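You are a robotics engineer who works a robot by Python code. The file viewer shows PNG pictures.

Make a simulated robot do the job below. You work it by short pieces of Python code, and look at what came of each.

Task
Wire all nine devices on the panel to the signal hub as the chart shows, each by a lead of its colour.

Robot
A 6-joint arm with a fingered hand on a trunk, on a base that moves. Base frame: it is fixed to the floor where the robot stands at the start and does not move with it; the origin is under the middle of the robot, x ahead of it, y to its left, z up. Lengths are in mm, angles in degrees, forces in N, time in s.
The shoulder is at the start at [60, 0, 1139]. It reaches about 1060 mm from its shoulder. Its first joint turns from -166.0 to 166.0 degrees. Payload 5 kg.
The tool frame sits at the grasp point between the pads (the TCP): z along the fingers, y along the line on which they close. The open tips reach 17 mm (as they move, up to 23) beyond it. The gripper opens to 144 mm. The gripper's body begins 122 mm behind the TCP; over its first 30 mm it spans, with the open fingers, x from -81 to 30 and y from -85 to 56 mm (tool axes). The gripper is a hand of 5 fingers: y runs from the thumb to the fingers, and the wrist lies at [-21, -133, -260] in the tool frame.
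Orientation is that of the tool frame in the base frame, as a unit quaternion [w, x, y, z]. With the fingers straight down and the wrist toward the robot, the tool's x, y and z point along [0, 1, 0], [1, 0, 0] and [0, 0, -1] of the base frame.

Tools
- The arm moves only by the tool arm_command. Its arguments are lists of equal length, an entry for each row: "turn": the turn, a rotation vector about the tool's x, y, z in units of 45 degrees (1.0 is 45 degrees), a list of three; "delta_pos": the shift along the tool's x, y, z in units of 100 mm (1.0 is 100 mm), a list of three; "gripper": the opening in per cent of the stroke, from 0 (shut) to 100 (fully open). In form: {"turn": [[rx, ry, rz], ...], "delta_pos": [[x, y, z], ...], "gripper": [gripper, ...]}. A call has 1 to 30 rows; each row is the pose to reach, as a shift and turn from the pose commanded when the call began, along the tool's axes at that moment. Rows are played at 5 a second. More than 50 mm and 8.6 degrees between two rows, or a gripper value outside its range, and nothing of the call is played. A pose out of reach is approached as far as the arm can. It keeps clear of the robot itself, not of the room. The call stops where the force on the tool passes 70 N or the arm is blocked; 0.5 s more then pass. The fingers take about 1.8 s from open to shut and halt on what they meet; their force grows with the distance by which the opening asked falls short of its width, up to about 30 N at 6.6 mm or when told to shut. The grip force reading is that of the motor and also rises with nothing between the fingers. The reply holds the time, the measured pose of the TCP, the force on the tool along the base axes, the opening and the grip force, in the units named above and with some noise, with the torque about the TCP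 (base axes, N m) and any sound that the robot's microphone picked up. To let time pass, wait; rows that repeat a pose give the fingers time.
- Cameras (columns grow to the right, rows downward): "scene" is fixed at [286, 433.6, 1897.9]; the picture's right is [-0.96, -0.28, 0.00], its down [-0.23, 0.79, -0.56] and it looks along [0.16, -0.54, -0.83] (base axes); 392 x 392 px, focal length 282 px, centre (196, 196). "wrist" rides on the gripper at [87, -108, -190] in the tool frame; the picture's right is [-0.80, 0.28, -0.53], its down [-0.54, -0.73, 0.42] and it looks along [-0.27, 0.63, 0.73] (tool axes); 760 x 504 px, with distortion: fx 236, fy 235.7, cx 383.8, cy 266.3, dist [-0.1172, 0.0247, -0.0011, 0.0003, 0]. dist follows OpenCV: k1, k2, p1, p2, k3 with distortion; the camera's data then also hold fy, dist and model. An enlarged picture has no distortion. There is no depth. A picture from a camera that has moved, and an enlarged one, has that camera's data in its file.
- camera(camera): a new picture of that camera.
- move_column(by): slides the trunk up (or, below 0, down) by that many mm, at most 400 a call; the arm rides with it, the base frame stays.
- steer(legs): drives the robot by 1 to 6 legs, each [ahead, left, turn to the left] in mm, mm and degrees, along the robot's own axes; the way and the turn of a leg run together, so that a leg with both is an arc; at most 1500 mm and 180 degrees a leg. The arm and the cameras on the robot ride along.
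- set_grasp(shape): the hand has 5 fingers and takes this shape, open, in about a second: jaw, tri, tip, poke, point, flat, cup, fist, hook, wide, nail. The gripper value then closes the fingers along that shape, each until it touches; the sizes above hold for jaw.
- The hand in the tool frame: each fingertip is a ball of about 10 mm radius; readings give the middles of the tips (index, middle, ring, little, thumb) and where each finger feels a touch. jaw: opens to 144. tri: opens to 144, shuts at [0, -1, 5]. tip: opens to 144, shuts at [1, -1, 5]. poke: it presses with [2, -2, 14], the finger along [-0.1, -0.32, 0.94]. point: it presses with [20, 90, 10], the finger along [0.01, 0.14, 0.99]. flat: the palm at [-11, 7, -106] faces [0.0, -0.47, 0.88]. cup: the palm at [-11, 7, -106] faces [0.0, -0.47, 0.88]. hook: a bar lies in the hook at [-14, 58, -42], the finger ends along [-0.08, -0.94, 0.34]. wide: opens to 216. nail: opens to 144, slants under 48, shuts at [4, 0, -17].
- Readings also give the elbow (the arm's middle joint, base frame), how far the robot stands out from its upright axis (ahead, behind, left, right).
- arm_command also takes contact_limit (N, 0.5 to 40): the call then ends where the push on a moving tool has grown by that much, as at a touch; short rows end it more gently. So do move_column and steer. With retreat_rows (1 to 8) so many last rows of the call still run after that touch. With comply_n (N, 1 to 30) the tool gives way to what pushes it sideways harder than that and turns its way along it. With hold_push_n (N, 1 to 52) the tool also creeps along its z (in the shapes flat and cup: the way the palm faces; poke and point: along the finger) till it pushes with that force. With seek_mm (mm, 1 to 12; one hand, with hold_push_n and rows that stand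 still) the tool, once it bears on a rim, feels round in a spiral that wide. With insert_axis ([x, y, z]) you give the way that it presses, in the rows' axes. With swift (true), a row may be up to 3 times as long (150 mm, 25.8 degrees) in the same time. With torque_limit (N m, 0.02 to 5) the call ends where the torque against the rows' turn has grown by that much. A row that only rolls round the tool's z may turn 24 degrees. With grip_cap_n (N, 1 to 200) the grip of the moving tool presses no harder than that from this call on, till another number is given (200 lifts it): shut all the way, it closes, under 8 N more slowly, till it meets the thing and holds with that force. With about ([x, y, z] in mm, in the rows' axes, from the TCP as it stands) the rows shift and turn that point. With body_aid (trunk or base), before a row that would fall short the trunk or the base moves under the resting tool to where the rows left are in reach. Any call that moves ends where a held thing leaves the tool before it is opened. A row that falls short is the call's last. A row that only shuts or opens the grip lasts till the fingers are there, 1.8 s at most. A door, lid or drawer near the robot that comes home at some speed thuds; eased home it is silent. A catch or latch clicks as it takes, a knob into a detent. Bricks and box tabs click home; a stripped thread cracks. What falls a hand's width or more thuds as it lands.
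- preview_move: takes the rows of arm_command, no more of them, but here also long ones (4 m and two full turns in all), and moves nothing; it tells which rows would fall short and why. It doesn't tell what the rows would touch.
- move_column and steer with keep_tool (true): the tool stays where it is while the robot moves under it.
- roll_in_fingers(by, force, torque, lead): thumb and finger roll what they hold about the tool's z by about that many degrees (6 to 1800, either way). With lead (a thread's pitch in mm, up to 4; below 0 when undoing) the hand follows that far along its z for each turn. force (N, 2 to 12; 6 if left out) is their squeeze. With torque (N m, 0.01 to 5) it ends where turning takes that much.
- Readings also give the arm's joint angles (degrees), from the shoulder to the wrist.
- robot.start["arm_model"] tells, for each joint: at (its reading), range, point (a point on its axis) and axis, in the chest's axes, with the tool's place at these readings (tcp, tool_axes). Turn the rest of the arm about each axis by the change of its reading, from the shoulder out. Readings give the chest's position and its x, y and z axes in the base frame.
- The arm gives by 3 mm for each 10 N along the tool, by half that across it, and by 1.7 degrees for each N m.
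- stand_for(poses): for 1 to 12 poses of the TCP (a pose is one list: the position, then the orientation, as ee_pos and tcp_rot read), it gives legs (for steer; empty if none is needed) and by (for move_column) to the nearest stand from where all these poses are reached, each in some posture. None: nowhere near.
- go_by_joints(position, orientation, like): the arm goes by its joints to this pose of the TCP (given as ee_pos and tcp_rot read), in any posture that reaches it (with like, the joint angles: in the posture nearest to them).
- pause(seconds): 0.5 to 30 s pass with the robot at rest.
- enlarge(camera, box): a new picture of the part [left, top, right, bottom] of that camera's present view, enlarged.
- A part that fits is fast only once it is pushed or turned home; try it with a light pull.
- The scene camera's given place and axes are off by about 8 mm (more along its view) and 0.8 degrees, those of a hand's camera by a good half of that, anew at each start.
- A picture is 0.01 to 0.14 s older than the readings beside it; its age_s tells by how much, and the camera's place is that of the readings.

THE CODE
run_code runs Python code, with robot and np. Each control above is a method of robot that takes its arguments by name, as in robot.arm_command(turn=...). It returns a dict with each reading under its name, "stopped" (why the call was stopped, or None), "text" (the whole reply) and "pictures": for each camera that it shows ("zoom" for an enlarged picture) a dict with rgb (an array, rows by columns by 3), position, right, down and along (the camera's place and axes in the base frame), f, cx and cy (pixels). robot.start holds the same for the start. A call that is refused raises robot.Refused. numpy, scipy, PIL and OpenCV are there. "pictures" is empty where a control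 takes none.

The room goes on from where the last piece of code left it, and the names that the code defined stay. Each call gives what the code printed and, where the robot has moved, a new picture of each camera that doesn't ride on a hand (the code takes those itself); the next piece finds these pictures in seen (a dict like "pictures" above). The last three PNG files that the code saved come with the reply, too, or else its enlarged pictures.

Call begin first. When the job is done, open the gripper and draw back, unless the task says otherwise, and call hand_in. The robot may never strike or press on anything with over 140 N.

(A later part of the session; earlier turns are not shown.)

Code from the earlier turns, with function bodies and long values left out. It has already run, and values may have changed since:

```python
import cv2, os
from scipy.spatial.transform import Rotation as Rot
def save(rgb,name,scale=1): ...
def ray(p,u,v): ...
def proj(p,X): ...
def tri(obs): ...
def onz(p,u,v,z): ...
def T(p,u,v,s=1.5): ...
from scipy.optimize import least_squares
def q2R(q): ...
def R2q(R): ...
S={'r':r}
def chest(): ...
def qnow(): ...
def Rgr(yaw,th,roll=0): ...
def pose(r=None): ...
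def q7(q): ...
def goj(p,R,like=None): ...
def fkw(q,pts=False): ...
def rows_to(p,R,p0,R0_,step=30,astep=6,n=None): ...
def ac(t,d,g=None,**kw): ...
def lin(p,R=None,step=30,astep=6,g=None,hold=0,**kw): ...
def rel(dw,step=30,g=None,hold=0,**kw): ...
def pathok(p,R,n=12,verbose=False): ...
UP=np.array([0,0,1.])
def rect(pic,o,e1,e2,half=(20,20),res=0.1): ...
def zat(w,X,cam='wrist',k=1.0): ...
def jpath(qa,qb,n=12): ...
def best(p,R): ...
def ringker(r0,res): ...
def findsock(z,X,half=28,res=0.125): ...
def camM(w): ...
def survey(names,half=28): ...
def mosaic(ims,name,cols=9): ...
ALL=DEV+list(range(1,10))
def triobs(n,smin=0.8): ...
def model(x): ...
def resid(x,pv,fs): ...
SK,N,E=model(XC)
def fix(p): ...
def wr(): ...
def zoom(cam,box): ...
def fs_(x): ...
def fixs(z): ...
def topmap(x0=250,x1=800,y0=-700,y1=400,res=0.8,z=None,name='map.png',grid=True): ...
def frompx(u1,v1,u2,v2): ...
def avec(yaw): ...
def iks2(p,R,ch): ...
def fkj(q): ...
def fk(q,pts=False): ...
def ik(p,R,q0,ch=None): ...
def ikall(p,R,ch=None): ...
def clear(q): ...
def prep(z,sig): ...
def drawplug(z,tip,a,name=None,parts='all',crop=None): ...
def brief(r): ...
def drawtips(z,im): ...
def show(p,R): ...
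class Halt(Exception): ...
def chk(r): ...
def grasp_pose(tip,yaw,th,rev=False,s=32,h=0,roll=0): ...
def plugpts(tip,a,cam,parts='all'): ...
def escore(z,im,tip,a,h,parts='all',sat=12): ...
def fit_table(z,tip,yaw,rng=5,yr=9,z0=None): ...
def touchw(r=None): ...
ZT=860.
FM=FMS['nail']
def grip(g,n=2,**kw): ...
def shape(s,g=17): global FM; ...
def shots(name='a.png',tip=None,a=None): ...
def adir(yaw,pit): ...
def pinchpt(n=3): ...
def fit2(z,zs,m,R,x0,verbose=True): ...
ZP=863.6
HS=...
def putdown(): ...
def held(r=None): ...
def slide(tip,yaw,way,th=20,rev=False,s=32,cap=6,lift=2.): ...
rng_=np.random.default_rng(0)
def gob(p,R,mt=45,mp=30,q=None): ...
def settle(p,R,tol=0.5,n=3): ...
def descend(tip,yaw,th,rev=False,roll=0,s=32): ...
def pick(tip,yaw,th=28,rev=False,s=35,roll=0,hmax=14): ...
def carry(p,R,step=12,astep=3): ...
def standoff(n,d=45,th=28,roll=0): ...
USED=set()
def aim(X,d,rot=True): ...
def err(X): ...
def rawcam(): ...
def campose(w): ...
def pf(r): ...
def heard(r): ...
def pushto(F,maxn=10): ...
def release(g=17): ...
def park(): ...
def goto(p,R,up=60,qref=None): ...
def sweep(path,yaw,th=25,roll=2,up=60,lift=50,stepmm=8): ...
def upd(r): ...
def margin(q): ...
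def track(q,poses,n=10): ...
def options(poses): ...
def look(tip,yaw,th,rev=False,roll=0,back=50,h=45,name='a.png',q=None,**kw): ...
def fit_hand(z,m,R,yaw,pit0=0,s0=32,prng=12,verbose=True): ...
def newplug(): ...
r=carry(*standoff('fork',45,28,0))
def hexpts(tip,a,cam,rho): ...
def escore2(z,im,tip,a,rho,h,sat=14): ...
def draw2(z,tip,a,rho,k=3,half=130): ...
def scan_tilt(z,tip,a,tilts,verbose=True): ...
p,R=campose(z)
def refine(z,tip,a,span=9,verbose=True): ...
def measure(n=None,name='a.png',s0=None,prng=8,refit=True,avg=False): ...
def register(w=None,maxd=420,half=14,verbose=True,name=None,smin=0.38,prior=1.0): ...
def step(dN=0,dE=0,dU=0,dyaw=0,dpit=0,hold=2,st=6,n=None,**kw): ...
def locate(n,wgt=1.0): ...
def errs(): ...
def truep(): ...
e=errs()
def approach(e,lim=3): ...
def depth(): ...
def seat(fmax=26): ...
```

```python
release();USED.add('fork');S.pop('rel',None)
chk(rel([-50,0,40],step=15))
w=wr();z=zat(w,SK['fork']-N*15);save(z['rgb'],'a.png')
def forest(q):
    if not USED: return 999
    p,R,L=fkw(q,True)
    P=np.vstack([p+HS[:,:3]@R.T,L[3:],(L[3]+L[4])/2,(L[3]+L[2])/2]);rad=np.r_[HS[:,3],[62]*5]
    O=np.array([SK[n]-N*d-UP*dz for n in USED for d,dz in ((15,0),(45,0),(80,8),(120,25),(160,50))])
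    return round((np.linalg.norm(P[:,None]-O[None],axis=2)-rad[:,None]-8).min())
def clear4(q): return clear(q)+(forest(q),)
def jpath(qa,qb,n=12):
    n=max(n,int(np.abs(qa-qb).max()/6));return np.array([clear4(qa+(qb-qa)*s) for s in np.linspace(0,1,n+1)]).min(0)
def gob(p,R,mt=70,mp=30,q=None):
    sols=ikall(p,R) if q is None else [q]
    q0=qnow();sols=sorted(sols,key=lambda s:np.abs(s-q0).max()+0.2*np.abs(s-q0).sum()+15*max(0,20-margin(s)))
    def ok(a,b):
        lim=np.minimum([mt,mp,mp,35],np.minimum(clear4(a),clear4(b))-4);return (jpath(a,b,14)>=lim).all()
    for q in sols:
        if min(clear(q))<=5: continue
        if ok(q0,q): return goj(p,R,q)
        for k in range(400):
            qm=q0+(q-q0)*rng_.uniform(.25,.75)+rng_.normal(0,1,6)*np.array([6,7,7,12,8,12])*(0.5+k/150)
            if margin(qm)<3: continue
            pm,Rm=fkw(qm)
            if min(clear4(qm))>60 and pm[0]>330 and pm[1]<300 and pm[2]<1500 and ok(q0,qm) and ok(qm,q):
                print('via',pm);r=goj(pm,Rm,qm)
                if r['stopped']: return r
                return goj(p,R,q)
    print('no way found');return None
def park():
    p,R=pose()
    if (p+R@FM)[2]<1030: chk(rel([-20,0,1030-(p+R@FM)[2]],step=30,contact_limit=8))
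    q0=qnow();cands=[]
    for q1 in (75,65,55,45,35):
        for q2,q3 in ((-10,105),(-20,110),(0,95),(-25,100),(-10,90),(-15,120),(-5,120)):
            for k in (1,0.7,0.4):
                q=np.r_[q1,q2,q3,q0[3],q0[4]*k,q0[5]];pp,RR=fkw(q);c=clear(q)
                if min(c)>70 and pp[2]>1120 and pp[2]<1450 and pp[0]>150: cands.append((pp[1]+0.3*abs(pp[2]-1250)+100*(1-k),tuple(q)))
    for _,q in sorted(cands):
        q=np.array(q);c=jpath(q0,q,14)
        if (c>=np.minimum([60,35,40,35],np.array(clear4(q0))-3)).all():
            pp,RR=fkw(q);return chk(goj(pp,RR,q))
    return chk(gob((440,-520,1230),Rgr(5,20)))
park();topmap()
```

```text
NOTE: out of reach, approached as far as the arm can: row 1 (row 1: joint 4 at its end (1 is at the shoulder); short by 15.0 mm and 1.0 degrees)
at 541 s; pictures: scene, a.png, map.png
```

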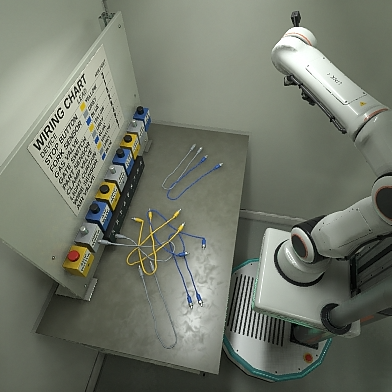

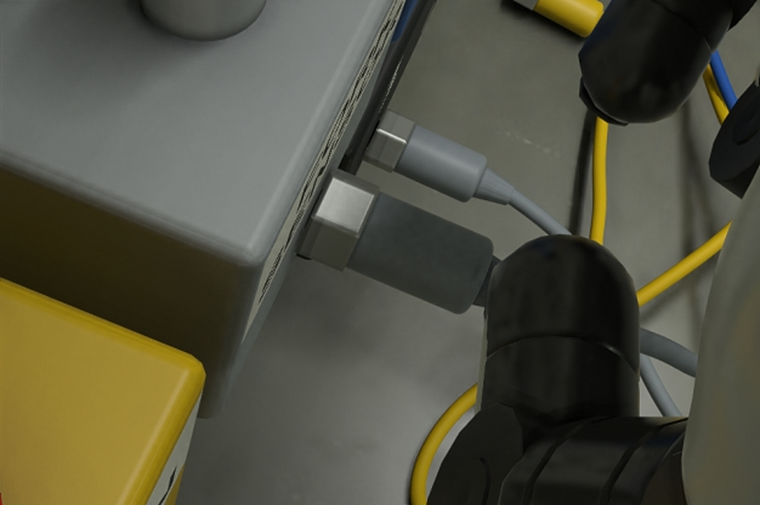

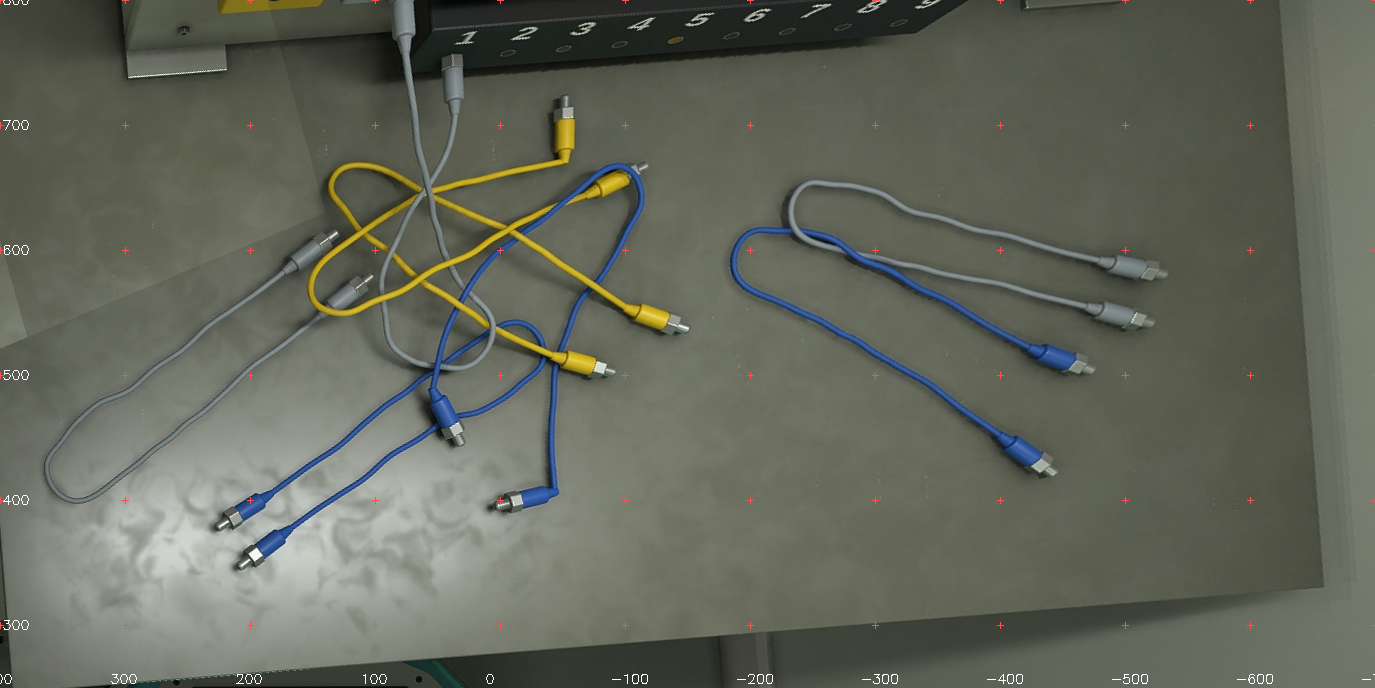

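```python
def chk(r):
    if r is None or r.get('stopped'): raise Halt(r and r['stopped'])
    if 'out of reach' in r['text']: raise Halt('fell short')
    return r
def plan(tip,yaw,n,roll,th=28,mids=()):
    g=grasp_pose(tip,yaw,th,s=35)
    way=[g,(g[0]+np.array([-10,0,50]),g[1])]+list(mids)+[standoff(n,50,th,roll),standoff(n,-11,th,roll)]
    return options(way)
tip,yaw=frompx(564,96,565,162);print(tip,yaw)
q=plan(tip,yaw,2,28)
t2,y2=look(tip,yaw,28,q=q)
```

```text
[723.8  -51.19 863.6 ] 0.868051449745492
[ -9.  37. 111. 115. -48.   6.] (np.float64(0.0), 7, 4, 24, [5, 13, 527], array([ -3.,  26., 109., 160., -28., -46.]))
[ -9.  37. 111. -91.  48. 161.] (np.float64(0.0), 7, 12, 24, [5, 13, 527], array([ -3.,  26., 109., -35.,  28., 120.]))
via [ 699.31 -212.84 1188.46]
look [723.8  -51.19 863.6 ] 0.9 -> [723.13 -52.63 863.6 ] -0.6 0.65 [-10.   25.9 120.7 -89.5  49.1 160. ]
at 551 s; pictures: scene, a.png
```

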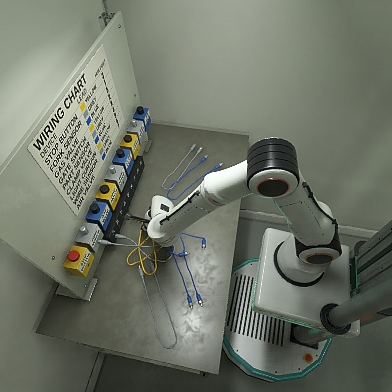

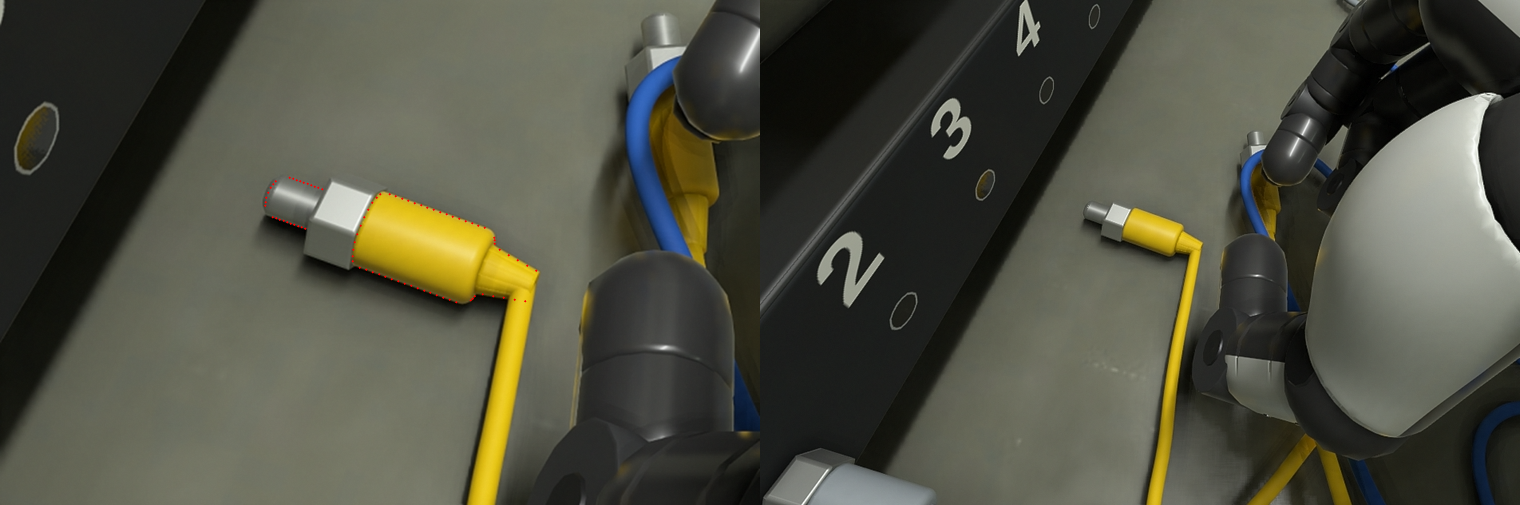

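```python
def lineup(n,thmin=23,close=6):
    measure(None,None,prng=12);locate(n);e=errs()
    def dp(e):   # level the plug, but keep the hand leaning enough for the camera
        R=pose()[1];lean=np.degrees(np.arcsin(R[:,2]@N));return float(np.clip(-e[4]+1,thmin-lean,8))
    chk(step(-28-e[0],-e[1],-e[2],-np.clip(e[3]*0.8,-6,6),dp(e)));upd(robot.pause(seconds=0.5));locate(n,0.5);e=errs()
    chk(step(-close-e[0],-e[1],-e[2],contact_limit=6));measure(None,'a.png',avg=True);e=errs()
    if abs(e[3])>3.5 or max(abs(e[1]),abs(e[2]))>1.5:
        chk(step(-5-e[0],-e[1],-e[2],-e[3]*0.6,0,contact_limit=6));measure(None,'a.png',avg=True);e=errs()
    print('lean',round(np.degrees(np.arcsin(pose()[1][:,2]@N)),1),clear(qnow()));return e
pick(t2,y2,s=34);newplug()
p,R=pose();carry(p+np.array([-15,0,45]),R)
r=carry(*standoff(2,48,28,28));brief(r)
e=lineup(2)
w=wr();save(w['rgb'],'b.png',1.3)
```

```text
STOPPED: stopped in row 9: the force on the tool changed by as much as was asked; the commanded pos
tips above table 18.2 xy err [ 0.81 -0.1 ] touch None None [-0.7, -0.6, 2.1]
Traceback (most recent call last):
  File "code79", line 11, in <module>
    pick(t2,y2,s=34);newplug()
    ~~~~^^^^^^^^^^^^
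  File "code54", line 18, in pick
    if S['hgt']>hmax: shots('b.png');raise Halt('stopped high')
                                     ^^^^^^^^^^^^^^^^^^^^^^^^^^
Halt: stopped high
at 557 s; pictures: scene, b.png
```

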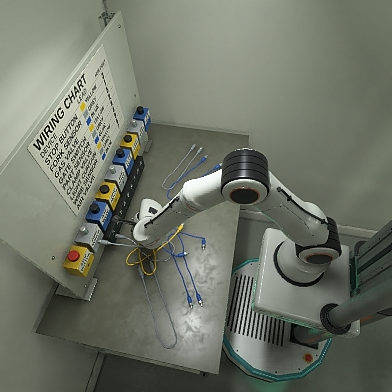

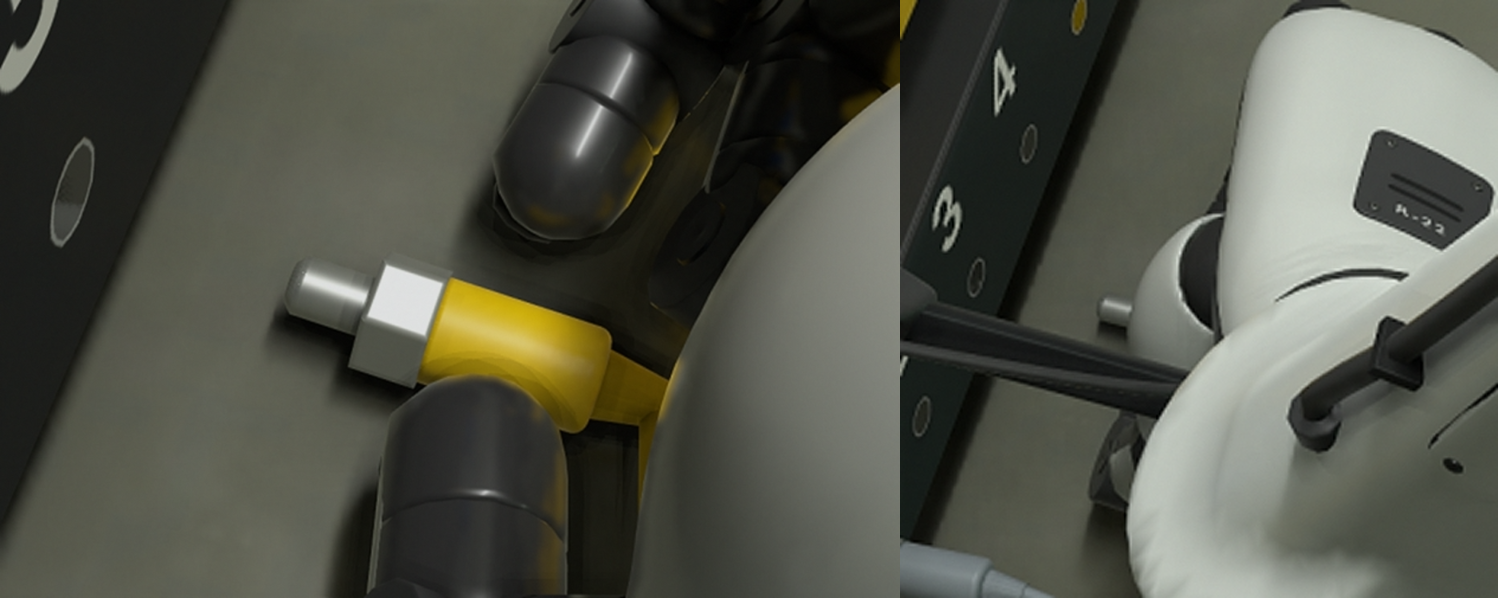

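```python
for i in range(3):
    r=rel([0,0,-1.5],step=1.5,hold=2);p,R=pose();print(round((p+R@FM)[2]-ZT,1),r['mean force'],r['torque'],r.get('touch'),[None if t is None else np.round(p+R@np.array(t)) for t in (r.get('touch') or [])])
```

```text
17.1 [0.6, -0.08, 4.47] [-0.14, 0.11, 0.02] None []
16.2 [0.54, -0.39, 2.84] [-0.12, 0.11, 0.07] [None, None, [-42.6, 33.3, -37.9], None, None] [None, None, array([639., -84., 873.]), None, None]
14.7 [0.31, -0.69, 4.02] [-0.17, 0.15, 0.03] [None, None, [-42.6, 31.1, -40.4], None, None] [None, None, array([639., -83., 874.]), None, None]
at 560 s; pictures: scene
```

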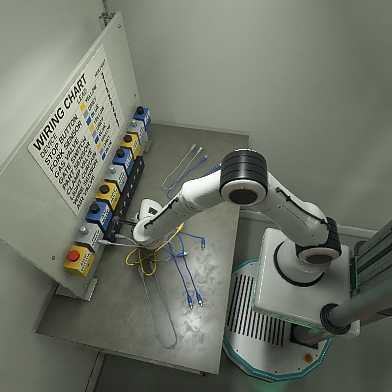

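```python
def nails(r=None):
    t=(r or S['r']).get('touch');return bool(t) and any(x is not None and x[2]>-11 and abs(x[1])<26 for x in (t[0],t[4]))
def finish_pick():
    for i in range(7):
        p,R=pose();h=(p+R@FM)[2]-ZT;r=S['r'];f=(r.get('mean force') or r['contact_force'])[2]
        if i and (h<11.2 or (nails() and h<13.2) or f>9): break
        r=rel([0,0,-1.3 if h>13 else -0.7],step=1.5,hold=2)
    print('down',round(h,1),f,r.get('touch'))
    if h>14.2: shots('b.png');raise Halt('stopped high')
    r=grip(0,5,grip_cap_n=6,hold_push_n=max(3,min(f,7)));brief(r)
    r=grip(0,6,grip_cap_n=20)
    r=rel([0,0,10],step=3,hold=1)
    if r['stopped'] or not held(): shots('b.png');raise Halt('not held')
    r=grip(0,10,grip_cap_n=30);brief(r)
    if r['stopped'] or not held(): shots('b.png');raise Halt('not held')
    newplug()
def pick(tip,yaw,th=28,rev=False,s=35,roll=0):
    r=descend(tip,yaw,th,rev,roll,s)
    if S['hgt']>21: shots('b.png');raise Halt('stopped high')
    finish_pick()
finish_pick()
p,R=pose();carry(p+np.array([-15,0,45]),R)
r=carry(*standoff(2,48,28,28));brief(r)
e=lineup(2)
w=wr();save(w['rgb'],'b.png',1.3)
```

```text
down 12.3 6.48 [[-3.0, 16.2, -7.1], None, [-42.2, 32.3, -41.9], None, None]
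{'ee_pos': [694.9, -51.7, 854.4], 'contact_force': [0.3, 0.5, 6.1], 'mean force': [0.54, 0.16, 6.2], 'gripper_width': 9.6, 'gripper_force': 6.5, 'touch': [[4.1, 5.2, -14.5], None, [-40.6, 16.7, -50.6], None, [2.3, -14.0, -12.0]]} tips [5.0, 13.1, -16.0] [3.2, -18.4, -18.8] []
{'ee_pos': [695.7, -52.9, 859.8], 'contact_force': [0.2, -0.3, 0.2], 'mean force': [0.02, 0.1, -0.34], 'gripper_width': 5.6, 'gripper_force': 13.8, 'touch': [[4.5, 5.3, -14.2], None, None, None, [4.7, -9.5, -13.1]]} tips [5.6, 12.9, -16.5] [3.1, -17.5, -17.1] []
{'ee_pos': [648.7, 20.7, 922.4], 'contact_force': [0.4, -0.1, 0.2], 'mean force': None, 'gripper_width': 4.6, 'gripper_force': 13.8, 'touch': [[5.5, 5.5, -11.8], None, None, None, [5.6, -8.3, -12.1]]} tips [4.5, 11.7, -14.9] [2.6, -15.4, -17.0] []
tilt scan -1:0.45 2:0.47 5:0.50 8:0.52 11:0.49 14:0.46 17:0.40
tip tool [29.16 -1.86  0.62] lean 20.6 skew -1.7 s 29.2 grip 4.6 13.1
register ['gas', 'gate', 'part', 2, 3, 4, 5, 6, 7, 8, 9] shift [ 0.17  0.31 -0.53] sd [0.13 0.09 0.1 ] res 0.11
tip-socket (in,right,up,yaw,pitch) [-52.92   0.05   3.83   1.81   7.12]
register ['gas', 'gate', 'part', 2, 3, 4] shift [ 0.64 -0.4  -2.03] sd [0.11 0.15 0.1 ] res 0.04
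rel change [ 0.01  0.27 -0.54]
tip-socket (in,right,up,yaw,pitch) [-28.07   0.19   0.38   0.49   2.55]
tilt scan -6:0.46 -3:0.48 -0:0.54 3:0.55 6:0.54 9:0.49 12:0.45
tip tool [29.21 -1.24  0.24] lean 19.9 skew -0.5 s 29.2 grip 4.6 13.0
tip-socket (in,right,up,yaw,pitch) [-6.11  0.74  0.02  1.91  2.61]
lean 23.1 (56, 24, 566)
at 579 s; pictures: scene, a.png, b.png
```

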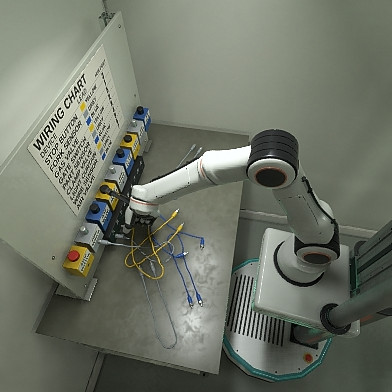

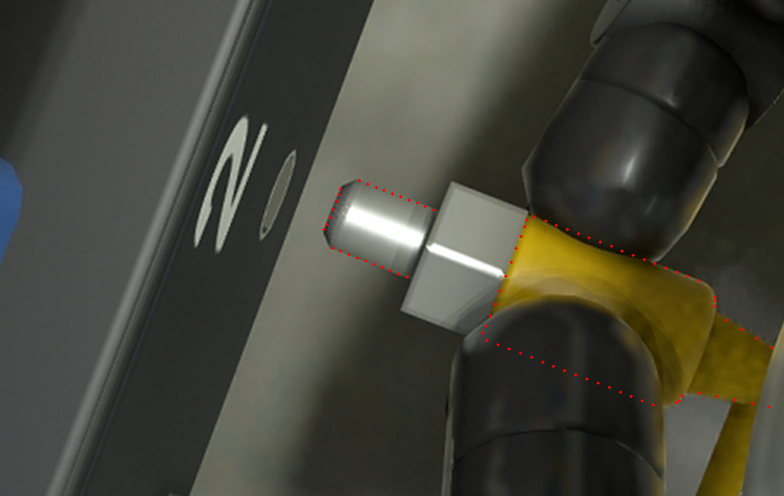

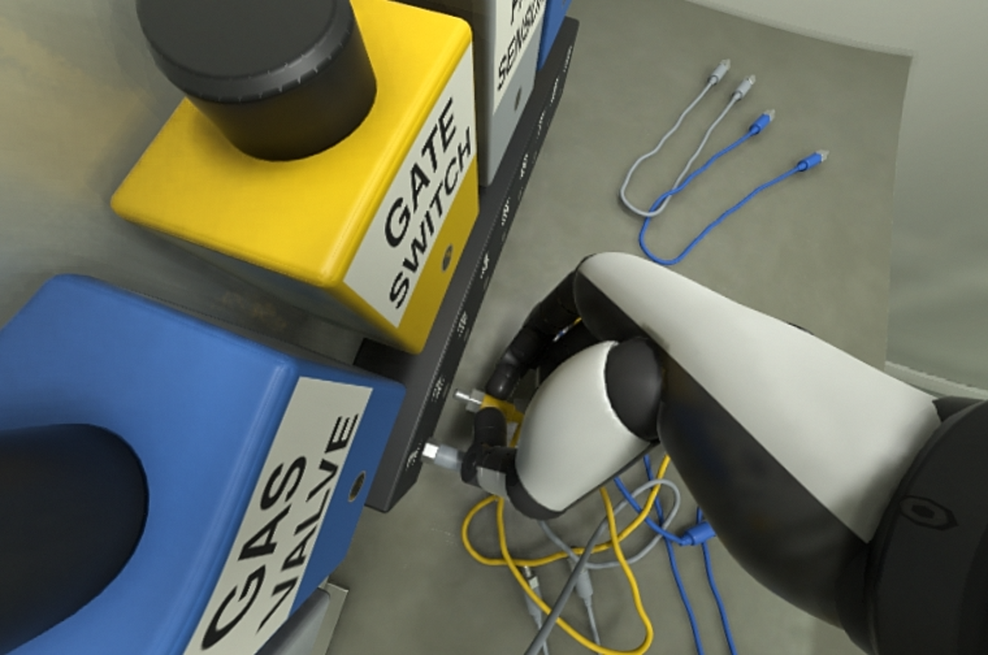

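```python
def enter(e):
    d=approach(e)
    if d<2.0:
        measure(None,'b.png',refit=False);raise Halt('not entered')
    return d
def finish(n):
    seat();release();USED.add(n);S.pop('rel',None)
    w=wr();z=zat(w,SK[n]-N*15);save(z['rgb'],'b.png',0.8);print('done',n,USED)
enter(e);finish(2)
chk(rel([-40,-30,60],step=15,contact_limit=8));park();topmap(300,800,-350,400,0.6)
```

```text
STOPPED: stopped in row 15: the force on the tool changed by as much as was asked; the commanded po
depth 3.1 force [ 0.07  1.41 -4.1 ] 3.5 29.8
4.4:3(2,-4) 6.1:6(1,-3) 7.8:9(-0,-3) 8.1:11(-1,-3) 8.5:14(-1,-1) 9.0:16(-1,-0) 9.7:18(-0,1) 11.9:15(0,1) 13.1:14(1,1)['heard: snap'] 13.4:18(-0,1)
pull [-4.86  0.17 -1.46] depth 12.6 re-pushed 14.3 rest 14.6
done 2 {1, 2, 'fork'}
at 621 s; pictures: scene, a.png, b.png, map.png
```

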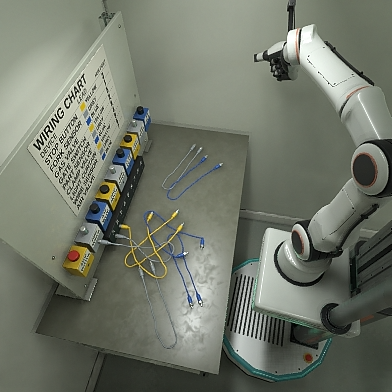

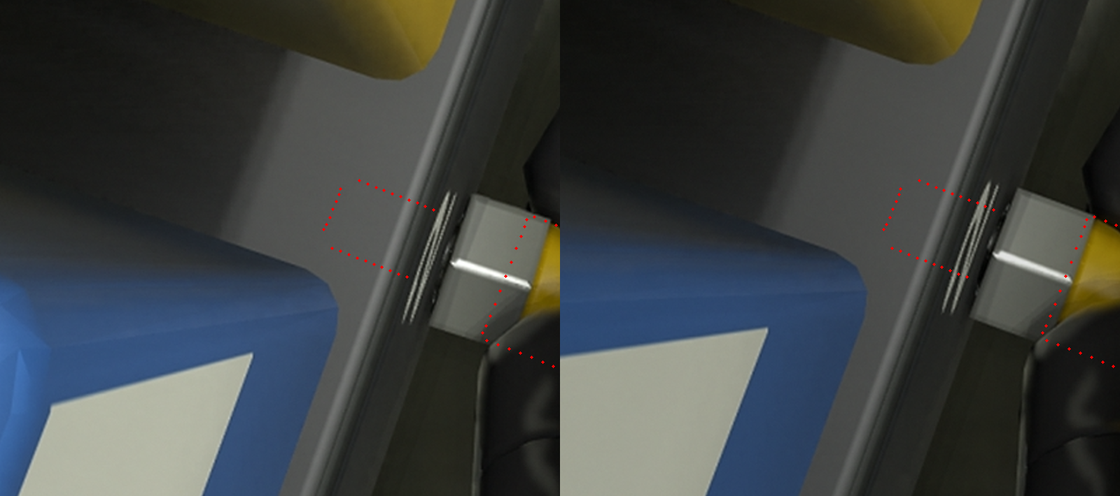

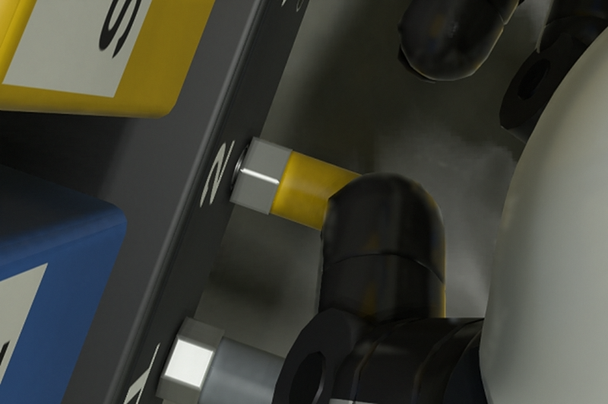

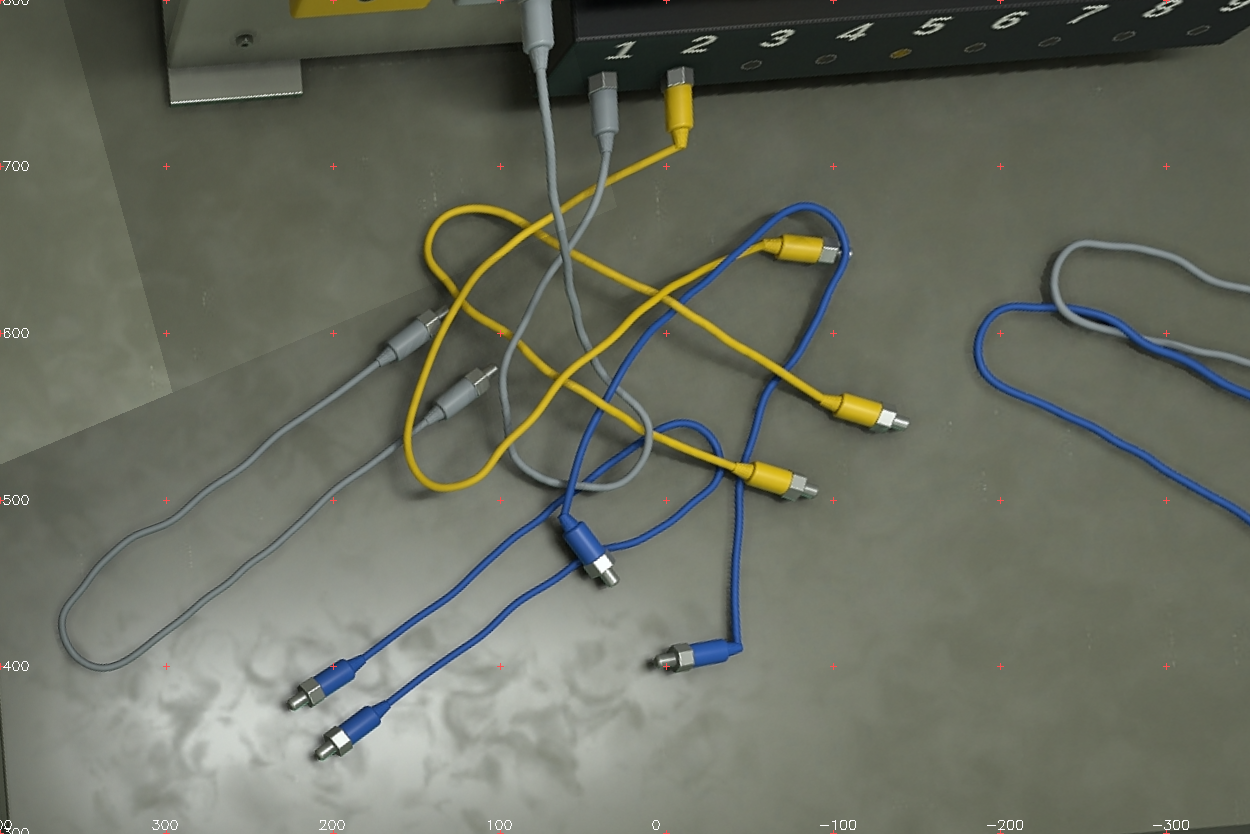

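```python
tip,yaw=frompx(909,424,823,401);print(tip,yaw)
shape('tip')
c1=np.array([540,-150.]);y1=-45
g=grasp_pose(tip,yaw,10,True);g2=grasp_pose(np.r_[c1,ZP],y1,10,True,s=0)
q=options([g,g2]);print(forest(q),show(*grasp_pose(np.r_[c1,ZP],y1,28,s=0)))
t2,y2=look(tip,yaw,10,True,q=q,back=60)
```

```text
[ 545.52 -145.68  863.6 ] -104.97287576678687
[ 23.  17. 134. -58. -17.  65.] (np.float64(0.0), 13, 15, 21, [22, 101, 309], array([  34.,   33.,  107., -113.,  -64.,   87.]))
[  23.   17.  134.  114.   17. -123.] (np.float64(0.0), 16, 15, 21, [22, 101, 309], array([  34.,   33.,  106.,   32.,   64., -128.]))
107 [([-6, 32, 116, 151, -73, 26], (113, 478)), ([-6, 32, 116, -70, 73, 166], (113, 478))]
look [ 545.52 -145.68  863.6 ] -105.0 -> [ 545.66 -143.1   863.6 ] -106.9 0.63 [ 31.5  11.8 131.1 -93.6 -20.9  96.6]
at 630 s; pictures: scene, a.png
```

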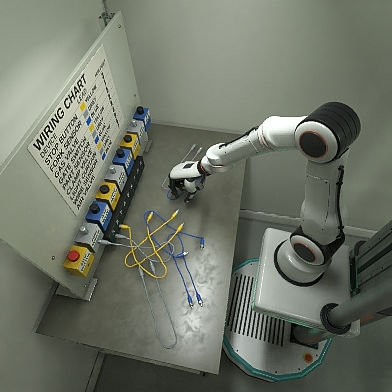

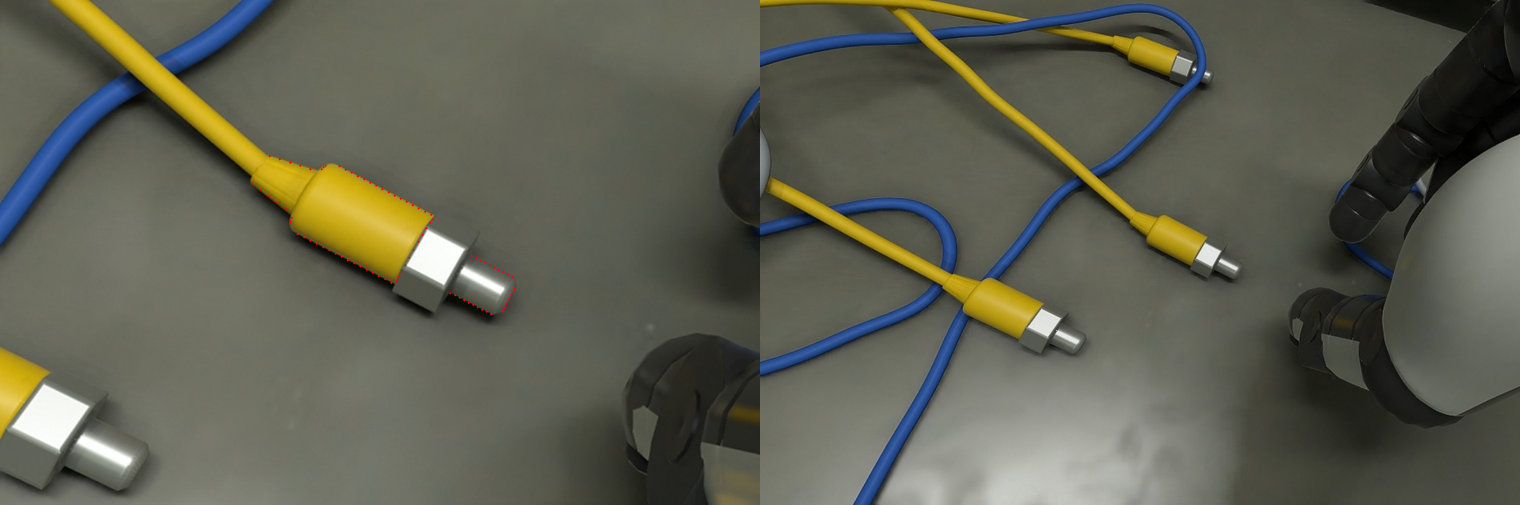

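```python
slide(t2,y2,[((543,-140),-90),(c1,-38)],th=10,rev=True)
shape('nail')
tip=np.r_[c1,ZP]+avec(-42)*32
q=plan(tip,-42,3,28)
t2,y2=look(tip,-42,28,q=q,yr=20,rng=8)
```

```text
STOPPED: stopped in row 12: the force on the tool changed by as much as was asked; the commanded po
tips above table 13.1 xy err [0.58 2.25] touch [[-7.2, 22.4, 16.1], None, None, None, None] [[575.4, -122.1, 859.8], None] [0.3, -0.3, 1.4]
{'ee_pos': [554.8, -112.4, 877.7], 'contact_force': [0.2, -0.1, 0.3], 'mean force': [0.23, 0.0, 0.58], 'gripper_width': 11.2, 'gripper_force': 5.6, 'touch': [[1.1, 6.3, 6.8], None, None, None, [0.3, -7.4, 7.2]]} tips [2.0, 12.7, 4.9] [-0.1, -15.9, 3.8] []
[543.3, -140.9, 881.0] 11.2 [-0.1, 0.3, 0.4]
[540.5, -151.1, 878.9] 11.3 [-0.4, 0.8, 0.4]
[ -5.  34. 117. 146. -69.  26.] (np.float64(0.0), 14, 1, 22, [5, 13, 472], array([  2.,  26., 109., 163., -27., -54.]))
[ -5.  34. 117. -72.  69. 169.] (np.float64(0.0), 12, 4, 22, [5, 13, 472], array([  2.,  26., 109., -31.,  27., 113.]))
via [ 615.19 -208.23 1029.36]
look [ 563.78 -171.41  863.6 ] -42 -> [ 557.8  -178.62  863.6 ] -63.9 0.58 [ -9.8  24.2 122.9 -69.3  73.4 166.3]
at 660 s; pictures: scene, a.png
```

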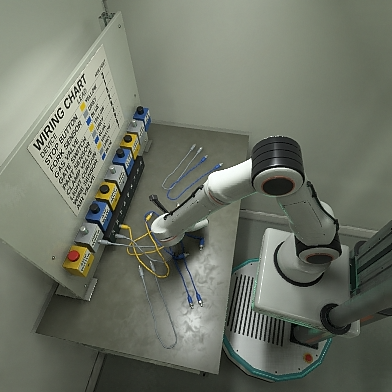

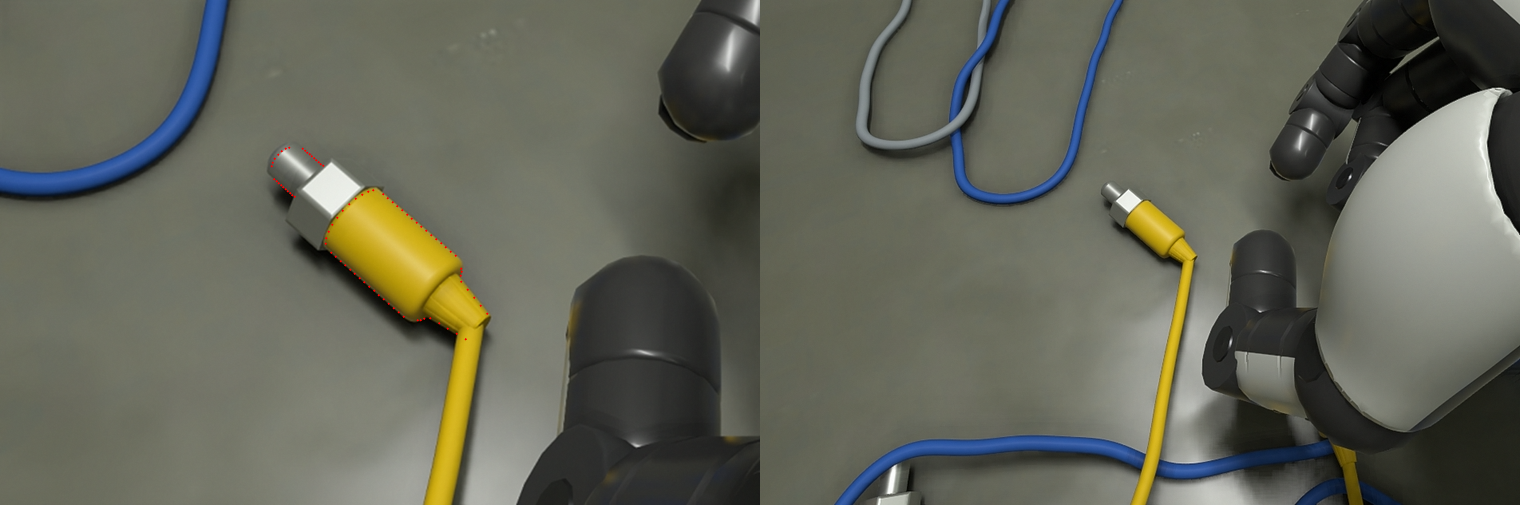

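```python
for th in (24,28):
    for roll in (28,45):
        print(th,roll);plan(t2,-62,3,roll,th)
print(forest(ik(*grasp_pose(t2,-62,26),qnow())[0]))
for n in (4,5,6,7,8,9):
    for roll in (28,45): print(n,roll,show(*standoff(n,-11,25,roll)))
```

```text
24 28
[ -2.  40. 102. -60.  83. 161.] (np.float64(0.0), 13, 12, 27, [5, 13, 488], array([  2.,  27., 106., -27.,  32., 104.]))
24 45
[ -2.  40. 102. -60.  83. 161.] (np.float64(0.0), 20, 12, 31, [5, 6, 488], array([ 10.,  29., 103.,  10.,  36.,  67.]))
28 28
[ -4.  41. 103. -63.  83. 166.] (np.float64(0.0), 14, 6, 22, [5, 13, 489], array([  2.,  26., 109., -31.,  27., 113.]))
28 45
[ -4.  41. 103. -63.  83. 166.] (np.float64(0.0), 24, 6, 25, [5, 13, 489], array([ 10.,  28., 107.,  14.,  30.,  69.]))
51
4 28 [([7, 27, 106, -24, 30, 98], (13, 481))]
4 45 [([14, 31, 102, 12, 37, 62], (9, 461)), ([14, 31, 102, -149, -37, -99], (9, 461))]
5 28 [([11, 29, 104, -20, 30, 91], (13, 439))]
5 45 [([18, 33, 99, 12, 40, 57], (9, 419)), ([18, 32, 99, -148, -40, -103], (9, 419))]
6 28 [([15, 30, 101, -16, 31, 83], (13, 397))]
6 45 [([22, 35, 95, 11, 43, 52], (9, 377)), ([22, 35, 95, -146, -43, -105], (9, 377))]
7 28 [([19, 32, 98, -13, 32, 76], (13, 355))]
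7 45 [([26, 38, 90, 11, 46, 48], (9, 335)), ([26, 38, 90, -145, -46, -108], (9, 335))]
8 28 [([23, 35, 94, -10, 33, 69], (13, 313))]
8 45 [([29, 41, 84, 9, 50, 45], (9, 293)), ([29, 41, 85, -144, -50, -109], (9, 293))]
9 28 [([27, 38, 89, -8, 36, 62], (13, 271))]
9 45 [([32, 44, 78, 8, 54, 42], (9, 251)), ([32, 44, 78, -144, -54, -110], (9, 251))]
at 660 s; pictures: none, as the robot has not moved
```

```python
t2,y2=look(t2,y2,26)
pick(t2,y2,26,s=36)
p,R=pose();carry(p+np.array([0,0,50]),R)
p,R=standoff(3,90,26,15);carry(p+E*50,R)
r=carry(*standoff(3,48,26,30));brief(r)
e=lineup(3)
w=wr();save(w['rgb'],'b.png',1.3)
```

```text
look [ 557.8  -178.62  863.6 ] -63.9 -> [ 556.14 -178.53  863.6 ] -64.2 0.61 [ -7.3  34.1 105.2 -59.1  90.1 162. ]
STOPPED: stopped in row 12: the force on the tool changed by as much as was asked; the commanded po
tips above table 12.6 xy err [0.94 0.24] touch [[-3.5, 15.0, -7.4], None, None, None, None] [[527.1, -150.8, 861.0], None] [0.4, 0.3, 1.1]
down 12.3 2.04 [[-2.6, 15.2, -6.9], None, None, None, None]
{'ee_pos': [543.5, -151.1, 854.5], 'contact_force': [1.0, 0.9, 3.5], 'mean force': [0.82, 0.11, 2.98], 'gripper_width': 8.8, 'gripper_force': 6.0, 'touch': [[3.6, 5.5, -12.8], None, None, None, [0.8, -10.1, -13.2]]} tips [5.2, 13.6, -16.0] [4.4, -17.2, -18.5] []
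{'ee_pos': [542.2, -150.3, 864.2], 'contact_force': [-0.6, 0.2, 0.1], 'mean force': [-0.01, -0.01, -0.2], 'gripper_width': 6.1, 'gripper_force': 13.6, 'touch': [[5.4, 5.4, -14.5], None, None, None, [4.6, -7.5, -15.7]]} tips [6.1, 12.0, -15.9] [3.6, -15.5, -18.2] []
{'ee_pos': [650.4, -19.5, 921.0], 'contact_force': [-0.1, 0.6, 0.1], 'mean force': None, 'gripper_width': 5.2, 'gripper_force': 13.1, 'touch': [[3.7, 5.5, -13.6], None, None, None, [3.9, -7.8, -14.5]]} tips [5.4, 11.4, -16.3] [5.2, -15.0, -18.3] []
tilt scan -9:0.40 -6:0.43 -3:0.45 0:0.47 3:0.46 6:0.46 9:0.42
tip tool [33.37 -0.62  3.65] lean 23.0 skew 1.1 s 34.5 grip 5.1 13.3
register ['gas', 'gate', 'part', 3, 4, 5, 6, 7, 8, 9] shift [-0.03 -0.43 -0.56] sd [0.13 0.1  0.09] res 0.07
tip-socket (in,right,up,yaw,pitch) [-47.95  -0.33   0.39   2.42   2.11]
register ['gas', 'gate', 'part', 3, 4, 5, 6, 7] shift [0.62 0.08 0.08] sd [0.11 0.12 0.08] res 0.1
rel change [-0.72  0.01  0.5 ]
tip-socket (in,right,up,yaw,pitch) [-27.63   0.2   -0.36   0.68   0.84]
tilt scan -7:0.46 -4:0.50 -1:0.52 2:0.51 5:0.50 8:0.46 11:0.43
tip tool [33.46 -0.44  3.75] lean 23.1 skew 1.4 s 34.6 grip 5.1 13.7
tip-socket (in,right,up,yaw,pitch) [-5.87  0.11 -0.17  0.92  0.53]
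lean 24.0 (57, 30, 520)
at 689 s; pictures: scene, a.png, b.png
```

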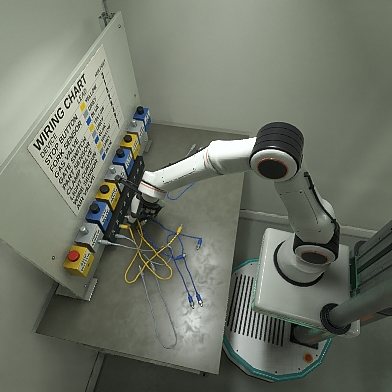

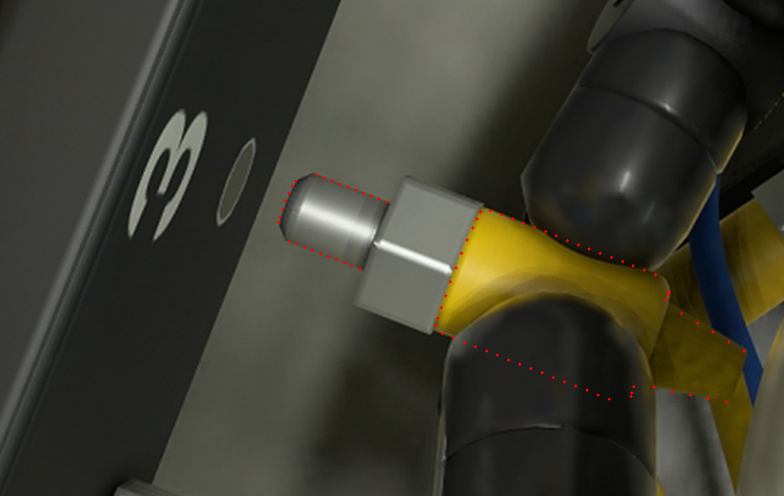

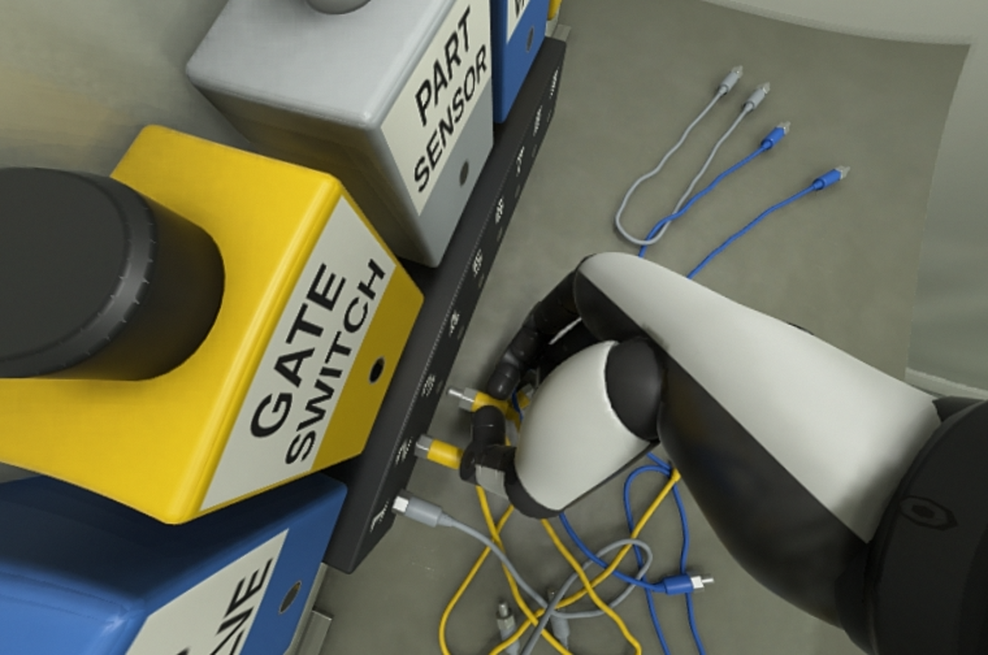

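```python
def seat(fmax=27):
    r=grip(0,2,grip_cap_n=30);snap=False;log=[]
    for i in range(18):
        f=pf(r);dn=2.5 if f[0]<9 else 1.5
        r=step(dN=dn,dE=np.clip(0.12*f[1],-.5,.5),dU=np.clip(0.12*f[2],-.5,.5),st=0.8,hold=2);f=pf(r);d=depth()
        log.append(f"{d:.1f}:{f[0]:.0f}({f[1]:.0f},{f[2]:.0f})"+(str(heard(r)) if heard(r) else ''))
        snap=snap or any('snap' in h or 'click' in h for h in heard(r))
        if r['stopped'] or f[0]>fmax or d>19 or (snap and f[0]>19.5): break
    print(' '.join(log));measure(None,None,refit=False);i1=S['im']
    if not snap:
        pushto(1);save(i1,'a.png',0.7);raise Halt('no snap')
    pushto(-4);fp=pf(S['r']);dp=depth();measure(None,None,refit=False);i2=S['im']
    pushto(17);d2=depth();pushto(1);print('pull',fp,'depth',round(dp,1),'re-pushed',round(d2,1),'rest',round(depth(),1))
    S['seatim']=np.hstack([i1[:,:800],i2[:,:800]])
def finish(n):
    seat();release();USED.add(n);S.pop('rel',None)
    w=wr();z=zat(w,SK[n]-N*15);a=cv2.resize(S['seatim'],None,fx=505/710,fy=505/710,interpolation=cv2.INTER_AREA)
    save(np.hstack([a[:505],z['rgb'][:len(a),130:560]]),'b.png',0.8);print('done',n,USED)
enter(e);finish(3)
chk(rel([-40,-30,60],step=15,contact_limit=8));park();topmap(300,800,-350,400,0.6)
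```

```text
STOPPED: stopped in row 13: the force on the tool changed by as much as was asked; the commanded po
depth 2.8 force [ 1.75  1.34 -1.88] 4.7 15.4
4.7:2(1,-1) 5.6:4(1,-1) 8.8:6(0,-1) 8.5:10(-1,-0) 8.8:10(-1,-0) 10.0:12(-0,-0) 12.9:9(1,-1)['heard: snap'] 13.9:11(0,0) 14.0:13(-1,-0) 14.4:17(-0,0) 15.8:17(0,-0) 17.0:20(-0,2)
pull [-2.55  2.6  -1.75] depth 16.2 re-pushed 16.8 rest 16.2
done 3 {1, 2, 3, 'fork'}
at 732 s; pictures: scene, b.png, map.png
```

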